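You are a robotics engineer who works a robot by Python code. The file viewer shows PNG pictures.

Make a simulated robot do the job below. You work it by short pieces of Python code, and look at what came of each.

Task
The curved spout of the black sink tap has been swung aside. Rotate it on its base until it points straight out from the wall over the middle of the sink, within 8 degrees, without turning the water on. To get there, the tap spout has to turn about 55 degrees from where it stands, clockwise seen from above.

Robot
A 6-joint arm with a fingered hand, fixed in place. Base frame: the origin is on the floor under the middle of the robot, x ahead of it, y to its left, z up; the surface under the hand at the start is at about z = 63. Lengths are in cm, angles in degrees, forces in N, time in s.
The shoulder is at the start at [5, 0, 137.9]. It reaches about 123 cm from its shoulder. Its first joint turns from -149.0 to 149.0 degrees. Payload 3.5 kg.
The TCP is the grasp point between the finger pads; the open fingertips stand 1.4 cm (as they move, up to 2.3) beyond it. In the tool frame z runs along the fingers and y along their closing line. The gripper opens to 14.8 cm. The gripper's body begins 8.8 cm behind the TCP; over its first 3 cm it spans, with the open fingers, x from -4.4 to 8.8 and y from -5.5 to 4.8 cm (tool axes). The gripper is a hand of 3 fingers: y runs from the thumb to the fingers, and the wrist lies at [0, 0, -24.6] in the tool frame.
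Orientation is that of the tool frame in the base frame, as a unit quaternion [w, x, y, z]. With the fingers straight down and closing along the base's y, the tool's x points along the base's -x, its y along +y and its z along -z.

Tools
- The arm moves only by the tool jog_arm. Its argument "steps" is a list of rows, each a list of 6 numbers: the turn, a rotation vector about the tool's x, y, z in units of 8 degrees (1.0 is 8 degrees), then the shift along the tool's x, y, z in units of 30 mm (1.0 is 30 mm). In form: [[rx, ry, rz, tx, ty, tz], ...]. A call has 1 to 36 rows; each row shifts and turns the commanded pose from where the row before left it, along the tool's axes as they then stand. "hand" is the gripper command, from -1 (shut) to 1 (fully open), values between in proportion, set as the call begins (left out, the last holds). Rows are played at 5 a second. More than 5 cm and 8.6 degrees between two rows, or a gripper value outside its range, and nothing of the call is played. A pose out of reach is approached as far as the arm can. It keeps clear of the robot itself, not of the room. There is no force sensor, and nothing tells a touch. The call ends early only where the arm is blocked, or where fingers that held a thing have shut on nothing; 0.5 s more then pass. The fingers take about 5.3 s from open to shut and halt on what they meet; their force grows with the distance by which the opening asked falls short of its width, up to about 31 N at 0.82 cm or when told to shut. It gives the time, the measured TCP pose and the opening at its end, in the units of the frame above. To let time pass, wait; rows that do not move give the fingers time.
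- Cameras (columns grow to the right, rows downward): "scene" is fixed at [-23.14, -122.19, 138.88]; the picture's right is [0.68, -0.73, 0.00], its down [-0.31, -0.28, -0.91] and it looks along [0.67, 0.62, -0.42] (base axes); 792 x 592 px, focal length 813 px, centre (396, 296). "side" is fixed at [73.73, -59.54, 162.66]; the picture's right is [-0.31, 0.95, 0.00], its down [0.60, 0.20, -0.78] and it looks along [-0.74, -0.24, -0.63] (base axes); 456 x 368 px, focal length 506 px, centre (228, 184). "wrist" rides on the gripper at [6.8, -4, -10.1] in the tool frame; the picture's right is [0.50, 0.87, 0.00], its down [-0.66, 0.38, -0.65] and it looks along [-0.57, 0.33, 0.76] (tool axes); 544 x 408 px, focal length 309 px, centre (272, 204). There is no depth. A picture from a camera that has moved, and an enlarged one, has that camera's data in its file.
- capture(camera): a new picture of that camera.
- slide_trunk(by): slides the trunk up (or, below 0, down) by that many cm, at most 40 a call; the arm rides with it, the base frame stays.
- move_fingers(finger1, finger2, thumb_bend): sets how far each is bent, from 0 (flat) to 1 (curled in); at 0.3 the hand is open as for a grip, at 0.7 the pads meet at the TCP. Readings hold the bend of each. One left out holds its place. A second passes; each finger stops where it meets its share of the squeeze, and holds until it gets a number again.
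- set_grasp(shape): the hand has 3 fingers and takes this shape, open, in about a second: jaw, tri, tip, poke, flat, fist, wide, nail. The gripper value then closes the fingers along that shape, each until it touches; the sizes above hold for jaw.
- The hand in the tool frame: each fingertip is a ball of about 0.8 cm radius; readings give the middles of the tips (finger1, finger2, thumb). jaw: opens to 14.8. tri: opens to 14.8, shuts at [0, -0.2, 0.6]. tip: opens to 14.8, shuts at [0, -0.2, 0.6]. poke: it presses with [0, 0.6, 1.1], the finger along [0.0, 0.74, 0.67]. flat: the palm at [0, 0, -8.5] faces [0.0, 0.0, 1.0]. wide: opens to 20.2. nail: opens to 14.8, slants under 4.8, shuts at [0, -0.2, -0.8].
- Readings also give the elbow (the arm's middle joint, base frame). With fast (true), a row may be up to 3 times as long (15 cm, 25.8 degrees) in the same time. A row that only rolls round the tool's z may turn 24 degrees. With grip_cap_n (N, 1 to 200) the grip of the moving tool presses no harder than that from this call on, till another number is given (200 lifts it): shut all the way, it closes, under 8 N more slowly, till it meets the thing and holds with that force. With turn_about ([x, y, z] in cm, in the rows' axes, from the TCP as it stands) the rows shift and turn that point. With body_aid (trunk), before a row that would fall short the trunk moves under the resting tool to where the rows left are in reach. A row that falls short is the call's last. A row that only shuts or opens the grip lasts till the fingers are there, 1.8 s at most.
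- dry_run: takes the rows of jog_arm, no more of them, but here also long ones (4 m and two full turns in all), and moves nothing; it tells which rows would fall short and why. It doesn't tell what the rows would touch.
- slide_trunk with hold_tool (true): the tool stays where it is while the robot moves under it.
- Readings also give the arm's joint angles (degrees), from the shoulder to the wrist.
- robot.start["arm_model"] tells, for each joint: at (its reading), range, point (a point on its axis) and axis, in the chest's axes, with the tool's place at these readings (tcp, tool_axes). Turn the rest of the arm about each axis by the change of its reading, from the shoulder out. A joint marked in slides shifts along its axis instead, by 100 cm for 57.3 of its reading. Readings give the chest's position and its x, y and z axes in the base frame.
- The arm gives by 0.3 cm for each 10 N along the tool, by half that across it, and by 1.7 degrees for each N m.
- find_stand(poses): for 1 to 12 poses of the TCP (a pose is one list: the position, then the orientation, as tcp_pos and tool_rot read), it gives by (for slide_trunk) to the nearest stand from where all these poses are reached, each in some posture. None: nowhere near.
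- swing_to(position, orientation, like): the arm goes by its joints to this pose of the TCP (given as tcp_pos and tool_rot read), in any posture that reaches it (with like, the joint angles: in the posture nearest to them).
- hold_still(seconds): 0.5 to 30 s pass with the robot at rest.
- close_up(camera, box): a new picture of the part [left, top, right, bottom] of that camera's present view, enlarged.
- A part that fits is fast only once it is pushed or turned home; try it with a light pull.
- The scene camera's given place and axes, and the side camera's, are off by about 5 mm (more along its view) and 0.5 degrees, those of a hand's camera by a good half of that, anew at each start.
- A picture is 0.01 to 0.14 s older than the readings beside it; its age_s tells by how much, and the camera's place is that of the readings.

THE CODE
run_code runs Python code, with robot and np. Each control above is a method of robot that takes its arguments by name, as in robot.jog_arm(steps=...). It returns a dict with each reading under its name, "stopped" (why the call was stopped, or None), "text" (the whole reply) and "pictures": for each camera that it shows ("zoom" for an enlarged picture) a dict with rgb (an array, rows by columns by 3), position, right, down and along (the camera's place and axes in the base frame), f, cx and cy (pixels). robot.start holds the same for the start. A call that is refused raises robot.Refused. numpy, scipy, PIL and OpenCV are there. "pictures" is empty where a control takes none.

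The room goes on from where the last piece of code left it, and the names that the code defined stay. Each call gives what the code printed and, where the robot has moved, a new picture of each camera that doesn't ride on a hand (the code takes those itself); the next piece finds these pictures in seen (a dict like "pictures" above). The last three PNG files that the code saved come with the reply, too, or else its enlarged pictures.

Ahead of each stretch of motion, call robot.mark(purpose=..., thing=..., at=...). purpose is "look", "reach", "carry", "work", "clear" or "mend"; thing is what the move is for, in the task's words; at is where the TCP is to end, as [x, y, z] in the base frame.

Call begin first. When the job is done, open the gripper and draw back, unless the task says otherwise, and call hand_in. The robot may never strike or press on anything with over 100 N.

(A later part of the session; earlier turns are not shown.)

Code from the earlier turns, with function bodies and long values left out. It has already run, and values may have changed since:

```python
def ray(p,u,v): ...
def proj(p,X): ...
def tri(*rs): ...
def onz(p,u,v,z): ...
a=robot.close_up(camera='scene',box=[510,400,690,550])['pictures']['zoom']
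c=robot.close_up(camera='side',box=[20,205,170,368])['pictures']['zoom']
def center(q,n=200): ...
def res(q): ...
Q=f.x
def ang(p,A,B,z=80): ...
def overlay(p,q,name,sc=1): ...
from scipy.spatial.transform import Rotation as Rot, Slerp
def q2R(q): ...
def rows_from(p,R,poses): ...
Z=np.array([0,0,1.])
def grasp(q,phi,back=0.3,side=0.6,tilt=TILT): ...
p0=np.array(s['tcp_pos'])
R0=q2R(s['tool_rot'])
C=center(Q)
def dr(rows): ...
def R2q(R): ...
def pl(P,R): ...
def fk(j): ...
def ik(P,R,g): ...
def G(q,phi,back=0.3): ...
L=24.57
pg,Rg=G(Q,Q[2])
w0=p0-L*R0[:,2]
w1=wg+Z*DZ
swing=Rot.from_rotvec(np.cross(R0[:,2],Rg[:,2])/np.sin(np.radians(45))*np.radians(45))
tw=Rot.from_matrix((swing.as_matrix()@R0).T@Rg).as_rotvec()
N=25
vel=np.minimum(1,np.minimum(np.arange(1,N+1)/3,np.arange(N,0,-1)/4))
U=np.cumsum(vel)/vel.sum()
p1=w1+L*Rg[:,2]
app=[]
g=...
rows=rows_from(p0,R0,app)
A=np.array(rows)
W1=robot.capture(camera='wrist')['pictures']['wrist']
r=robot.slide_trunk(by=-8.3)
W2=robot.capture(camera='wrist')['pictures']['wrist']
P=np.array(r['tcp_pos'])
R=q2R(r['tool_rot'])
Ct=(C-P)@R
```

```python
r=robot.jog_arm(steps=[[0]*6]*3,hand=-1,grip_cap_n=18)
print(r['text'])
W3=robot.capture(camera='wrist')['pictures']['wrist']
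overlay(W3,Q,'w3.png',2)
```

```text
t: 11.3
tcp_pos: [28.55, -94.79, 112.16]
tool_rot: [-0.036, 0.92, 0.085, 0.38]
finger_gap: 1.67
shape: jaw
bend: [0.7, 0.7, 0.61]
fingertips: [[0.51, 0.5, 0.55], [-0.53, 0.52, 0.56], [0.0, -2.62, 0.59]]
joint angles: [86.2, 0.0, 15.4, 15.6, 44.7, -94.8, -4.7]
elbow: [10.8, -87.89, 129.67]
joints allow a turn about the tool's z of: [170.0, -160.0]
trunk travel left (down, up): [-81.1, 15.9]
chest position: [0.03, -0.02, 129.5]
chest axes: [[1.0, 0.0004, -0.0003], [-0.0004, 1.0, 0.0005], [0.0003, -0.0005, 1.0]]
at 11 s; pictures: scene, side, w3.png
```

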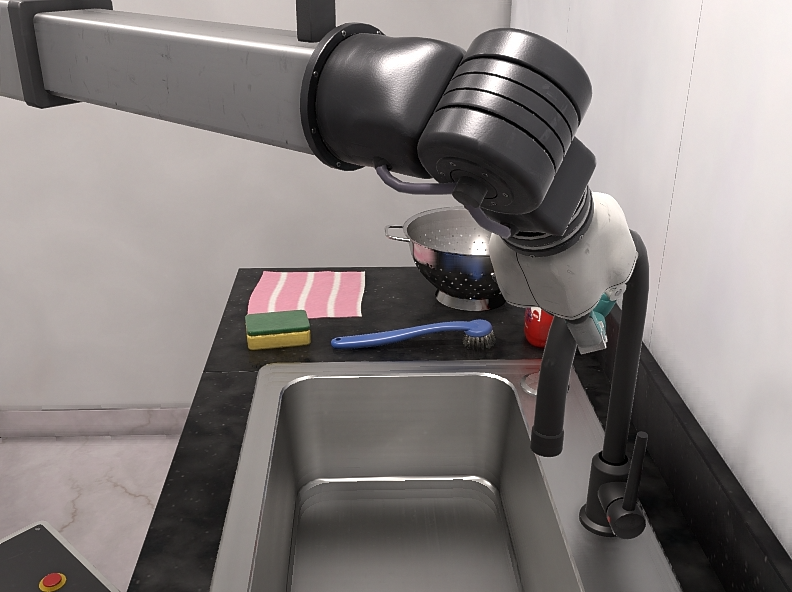

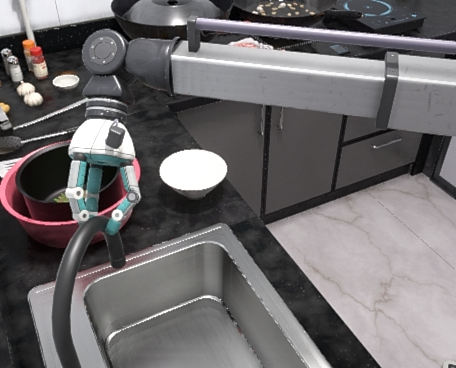

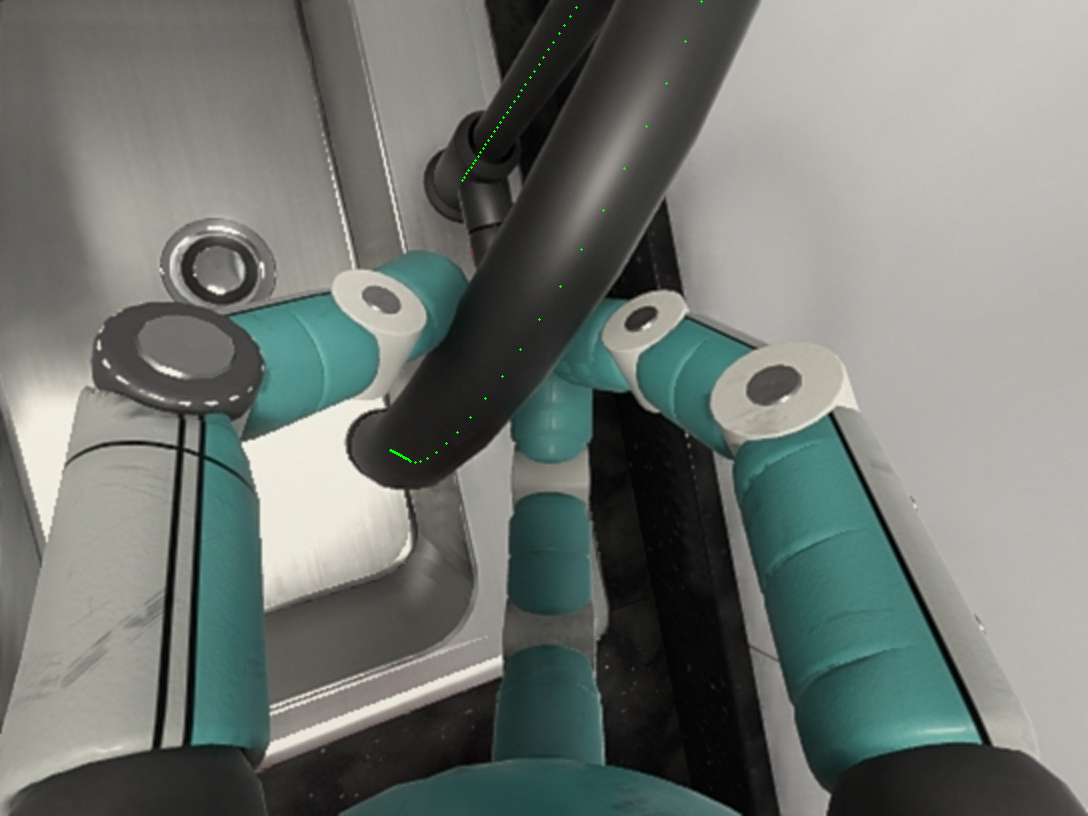

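```python
Pc=app[-1][0]-Z*8.3;Rc=app[-1][1]
B=np.array([Q[0],Q[1],0])
N=16
vel=np.minimum(1,np.minimum(np.arange(1,N+1)/3,np.arange(N,0,-1)/4));U=np.cumsum(vel)/vel.sum()
turn=[]
for u in U:
    M=Rot.from_rotvec(-Z*np.radians(54.2*u)).as_matrix()
    turn.append((B+M@(Pc-B),M@Rc))
rows=rows_from(Pc,Rc,turn)
t=robot.dry_run(steps=rows)['text'];print(t)
if t.startswith('every row'):
    robot.mark(purpose='work',thing='tap spout',at=[float(v) for v in turn[-1][0]])
    r=robot.jog_arm(steps=rows)
    print(r['text'],turn[-1][0])
    Q2=Q.copy();Q2[2]=135
    W4=robot.capture(camera='wrist')['pictures']['wrist']
    overlay(W4,Q2,'w4.png',2)
    S4=robot.close_up(camera='scene',box=[300,190,720,560])['pictures']['zoom'];overlay(S4,Q2,'s4.png')
    D4=robot.close_up(camera='side',box=[20,180,280,368])['pictures']['zoom'];overlay(D4,Q2,'d4.png',2)
```

```text
every row is in reach
fingertips at the last pose, as now bent (base frame): [[32.4, -80.7, 112.1], [31.8, -80.3, 111.4], [34.2, -78.3, 111.8]]
t: 14.8
tcp_pos: [32.35, -80.33, 112.03]
tool_rot: [0.141, 0.857, -0.344, 0.356]
finger_gap: 1.68
shape: jaw
bend: [0.7, 0.7, 0.61]
fingertips: [[0.47, 0.53, 0.57], [-0.5, 0.61, 0.52], [0.0, -2.62, 0.59]]
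joint angles: [77.9, 0.0, 7.3, 7.4, 29.5, -54.1, 46.1]
elbow: [17.61, -58.2, 129.32]
joints allow a turn about the tool's z of: [120.0, -210.0]
trunk travel left (down, up): [-81.1, 15.9]
chest position: [0.11, -0.14, 129.51]
chest axes: [[1.0, 0.0, -0.001], [0.0, 1.0, 0.0015], [0.001, -0.0015, 1.0]] [ 32.17 -79.75 112.13]
at 15 s; pictures: scene, side, w4.png, s4.png, d4.png
```

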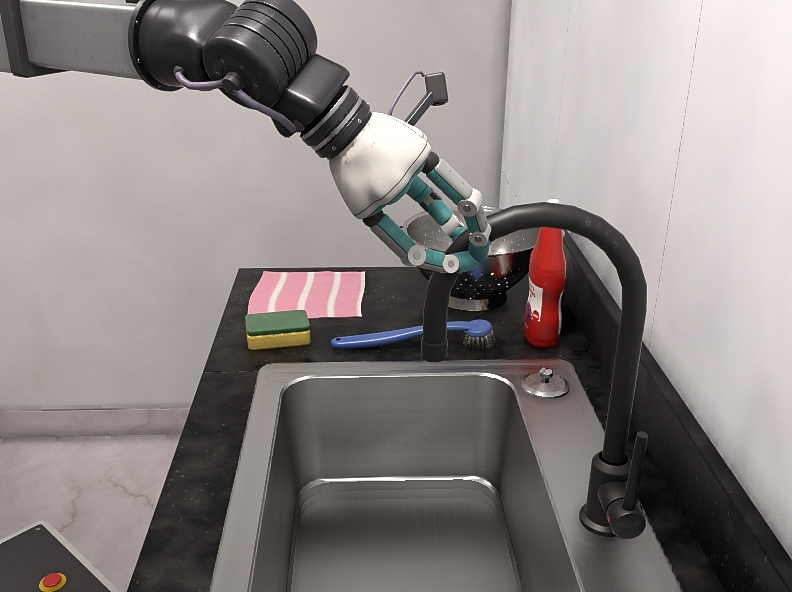

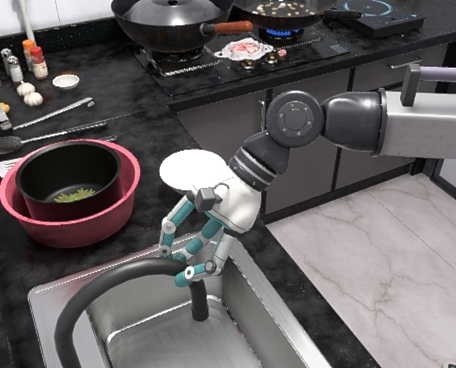

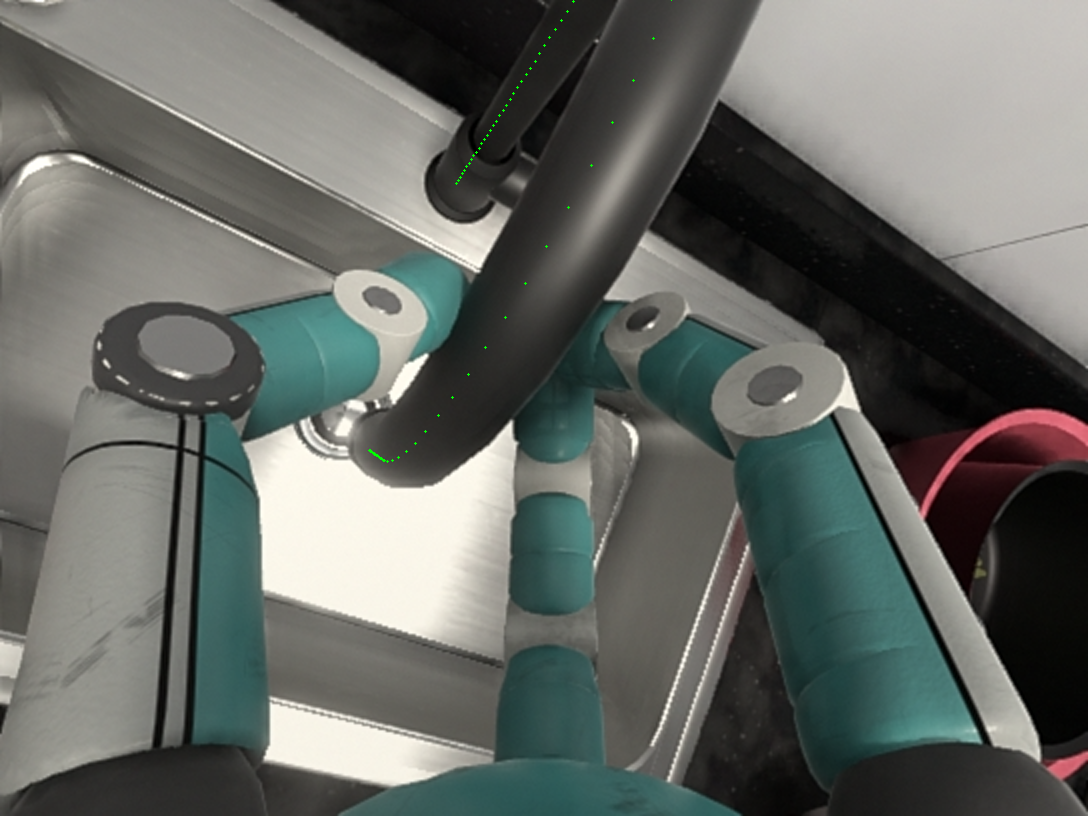

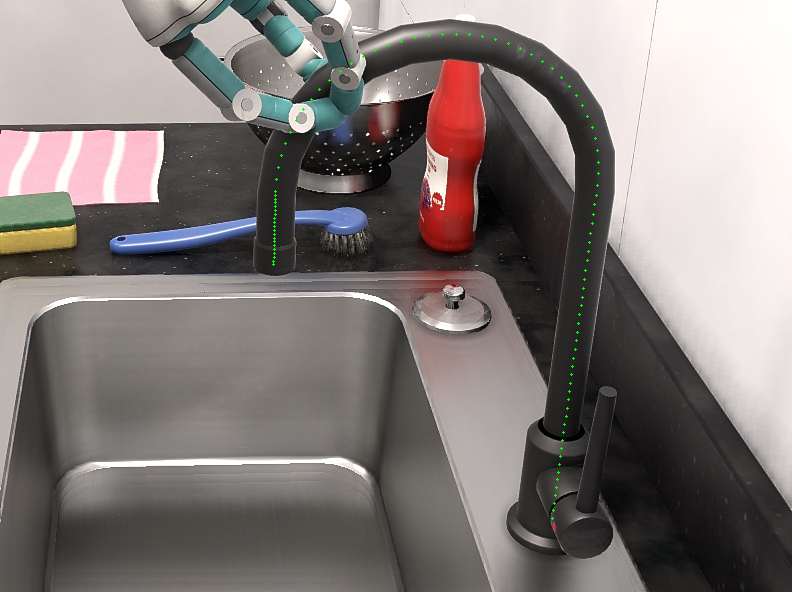

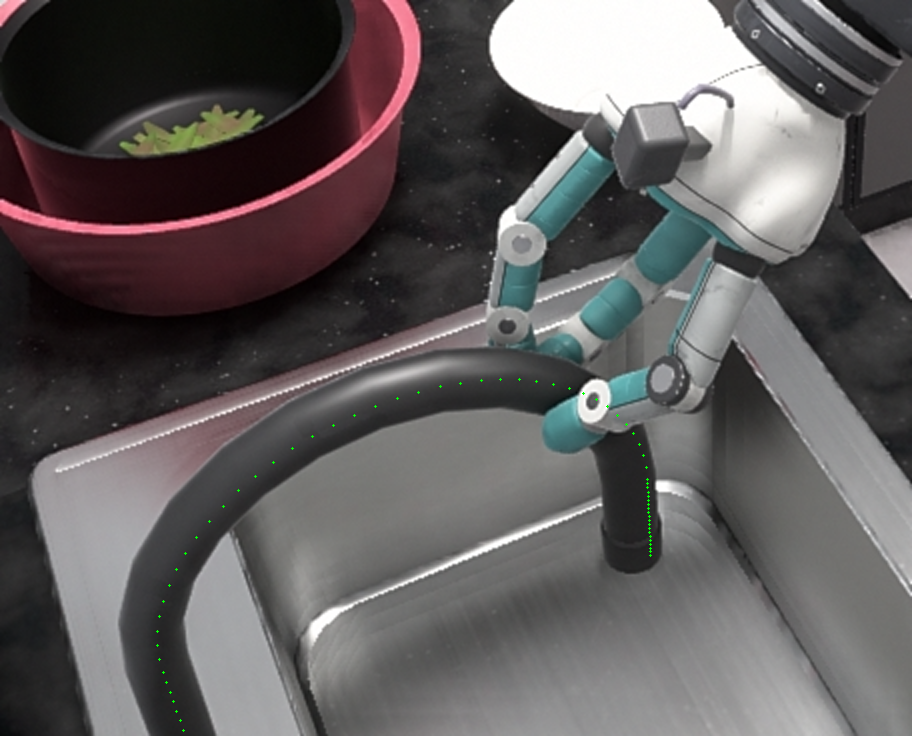

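```python
T,e_=tri(ray(S4,275,265),ray(D4,633/2,555/2));print(T,e_,np.degrees(np.arctan2(T[1]-Q[1],T[0]-Q[0])))
T0,e_=tri(ray(a,207,197),ray(c,523/2,263/2));print(T0,e_,np.degrees(np.arctan2(T0[1]-Q[1],T0[0]-Q[0]))%360)
Tw=onz(W4,385/2,440/2,101.5);print(Tw,np.degrees(np.arctan2(Tw[1]-Q[1],Tw[0]-Q[0])))
print('drain',tri(ray(W3,218/2,265/2),ray(W4,347/2,412/2)))
Pe,Re=turn[-1]
eo=-Re[:,2].copy();eo[2]=0;eo/=np.linalg.norm(eo)
dist=np.cumsum([1,2,3,3.5,3.5,3,2,1])
out=[(Pe,Re)]*9+[(Pe+eo*d,Re) for d in dist]
rows=rows_from(Pe,Re,out);dr(rows);print(out[-1][0],ik(*out[-1],[78,14,29,-54,46,130]))
```

```text
[ 31.16 -77.48 100.27] [0.32, 0.32] 135.91481966597314
[ 25.71 -94.49 100.18] [0.22, 0.22] 190.7783292722946
[ 31.38 -77.57 101.5 ] 135.6418093649693
drain (array([ 31.81, -78.37,  65.01]), [0.16, 0.16])
every row is in reach
[ 18.41 -66.64 112.13] [ 89.13   6.12  35.49 -60.29  34.8  129.49]
at 15 s; pictures: scene, side
```

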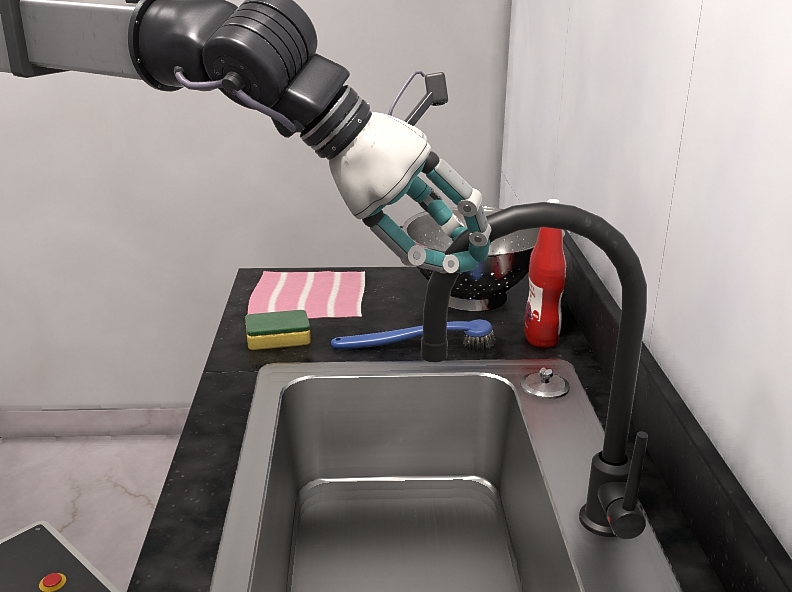

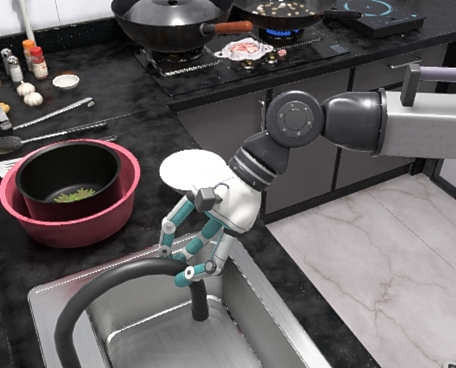

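```python
out=[(Pe,Re)]*7+[(Pe+eo*d,Re) for d in np.cumsum([0.7,1.5,2.5,3,3,3,2,1])]
robot.mark(purpose='clear',thing='tap spout',at=[float(v) for v in out[-1][0]])
r=robot.jog_arm(steps=rows_from(Pe,Re,out),hand=1)
print(r['text'])
W5=robot.capture(camera='wrist')['pictures']['wrist'];overlay(W5,Q2,'w5.png',2)
S5=robot.close_up(camera='scene',box=[300,190,720,560])['pictures']['zoom'];overlay(S5,Q2,'s5.png')
D5=robot.close_up(camera='side',box=[20,180,280,368])['pictures']['zoom'];overlay(D5,Q2,'d5.png',2)
```

```text
t: 19.2
tcp_pos: [19.79, -68.24, 112.24]
tool_rot: [0.142, 0.857, -0.342, 0.357]
finger_gap: 14.72
shape: jaw
bend: [0.3, 0.3, 0.3]
fingertips: [[7.04, 4.15, 0.57], [-7.1, 4.11, 0.6], [-0.03, -8.17, 0.64]]
joint angles: [87.8, 0.0, 3.5, 3.6, 35.1, -59.5, 35.8]
elbow: [6.96, -46.51, 129.7]
joints allow a turn about the tool's z of: [130.0, -200.0]
trunk travel left (down, up): [-81.1, 15.9]
chest position: [0.02, 0.13, 129.6]
chest axes: [[1.0, 0.0, 0.0], [0.0, 1.0, 0.0], [0.0, 0.0, 1.0]]
at 19 s; pictures: scene, side, w5.png, s5.png, d5.png
```

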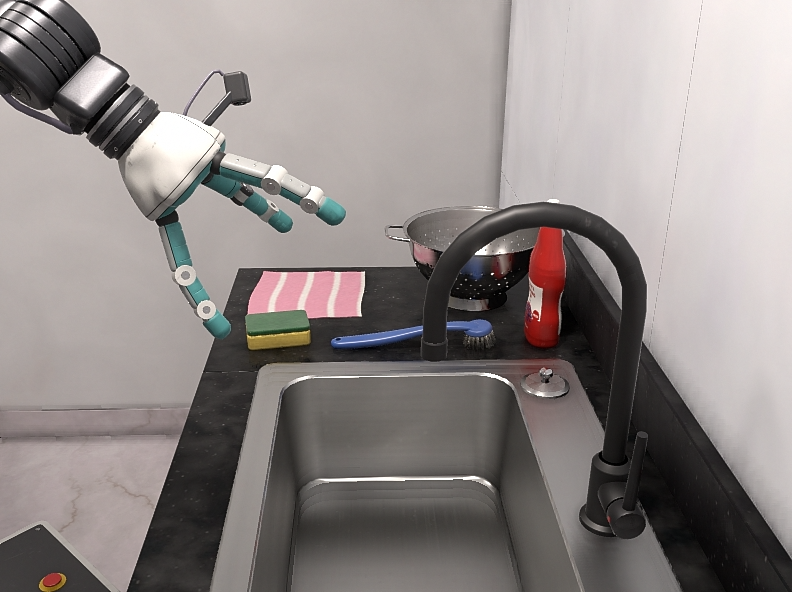

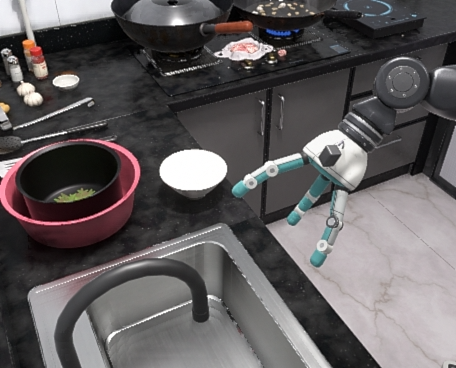

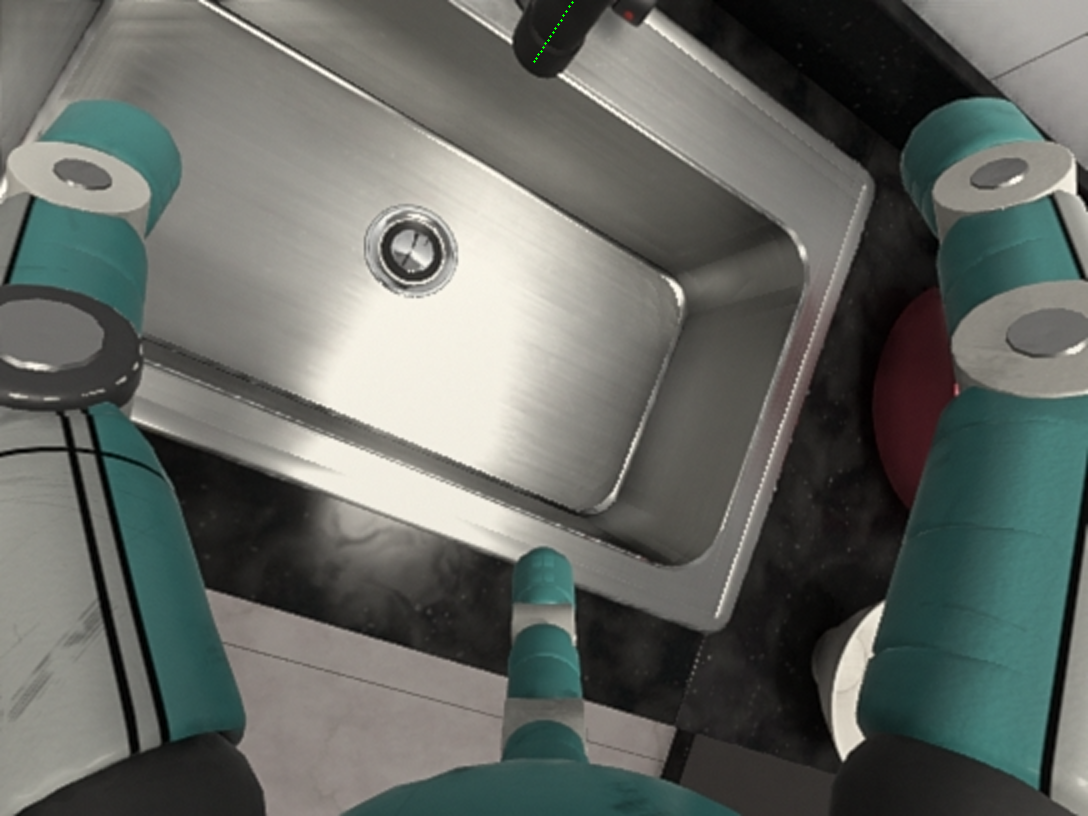

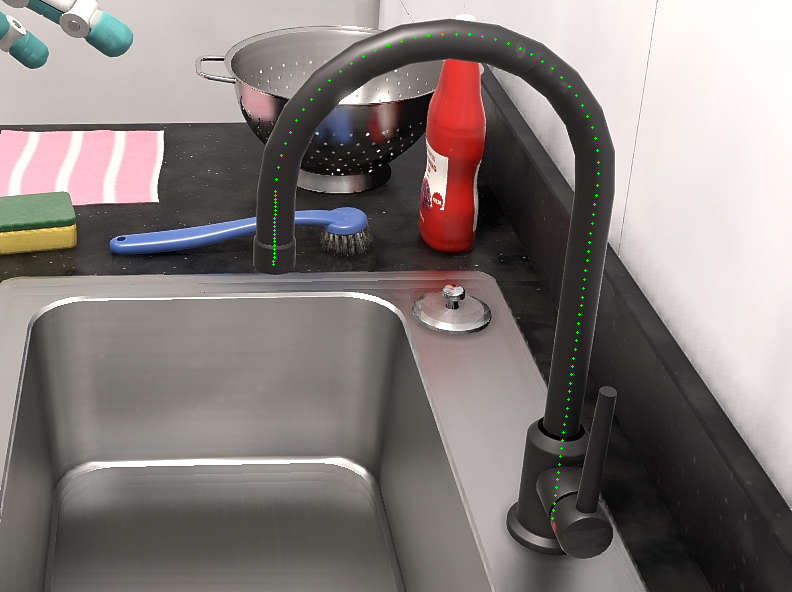

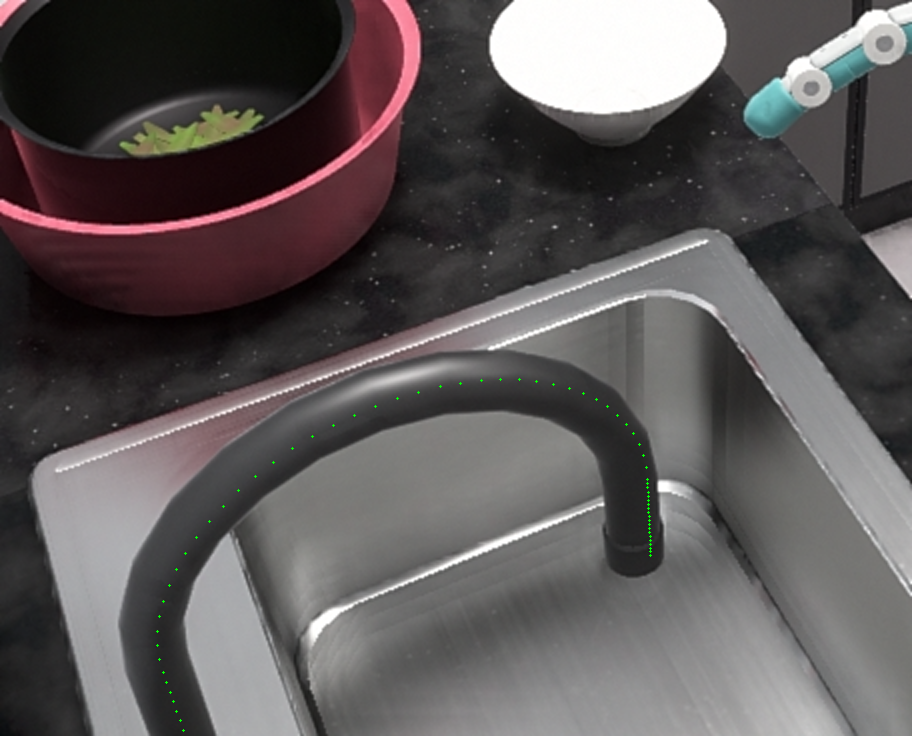

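Request:
hand_in()

```text
Handed in.
```

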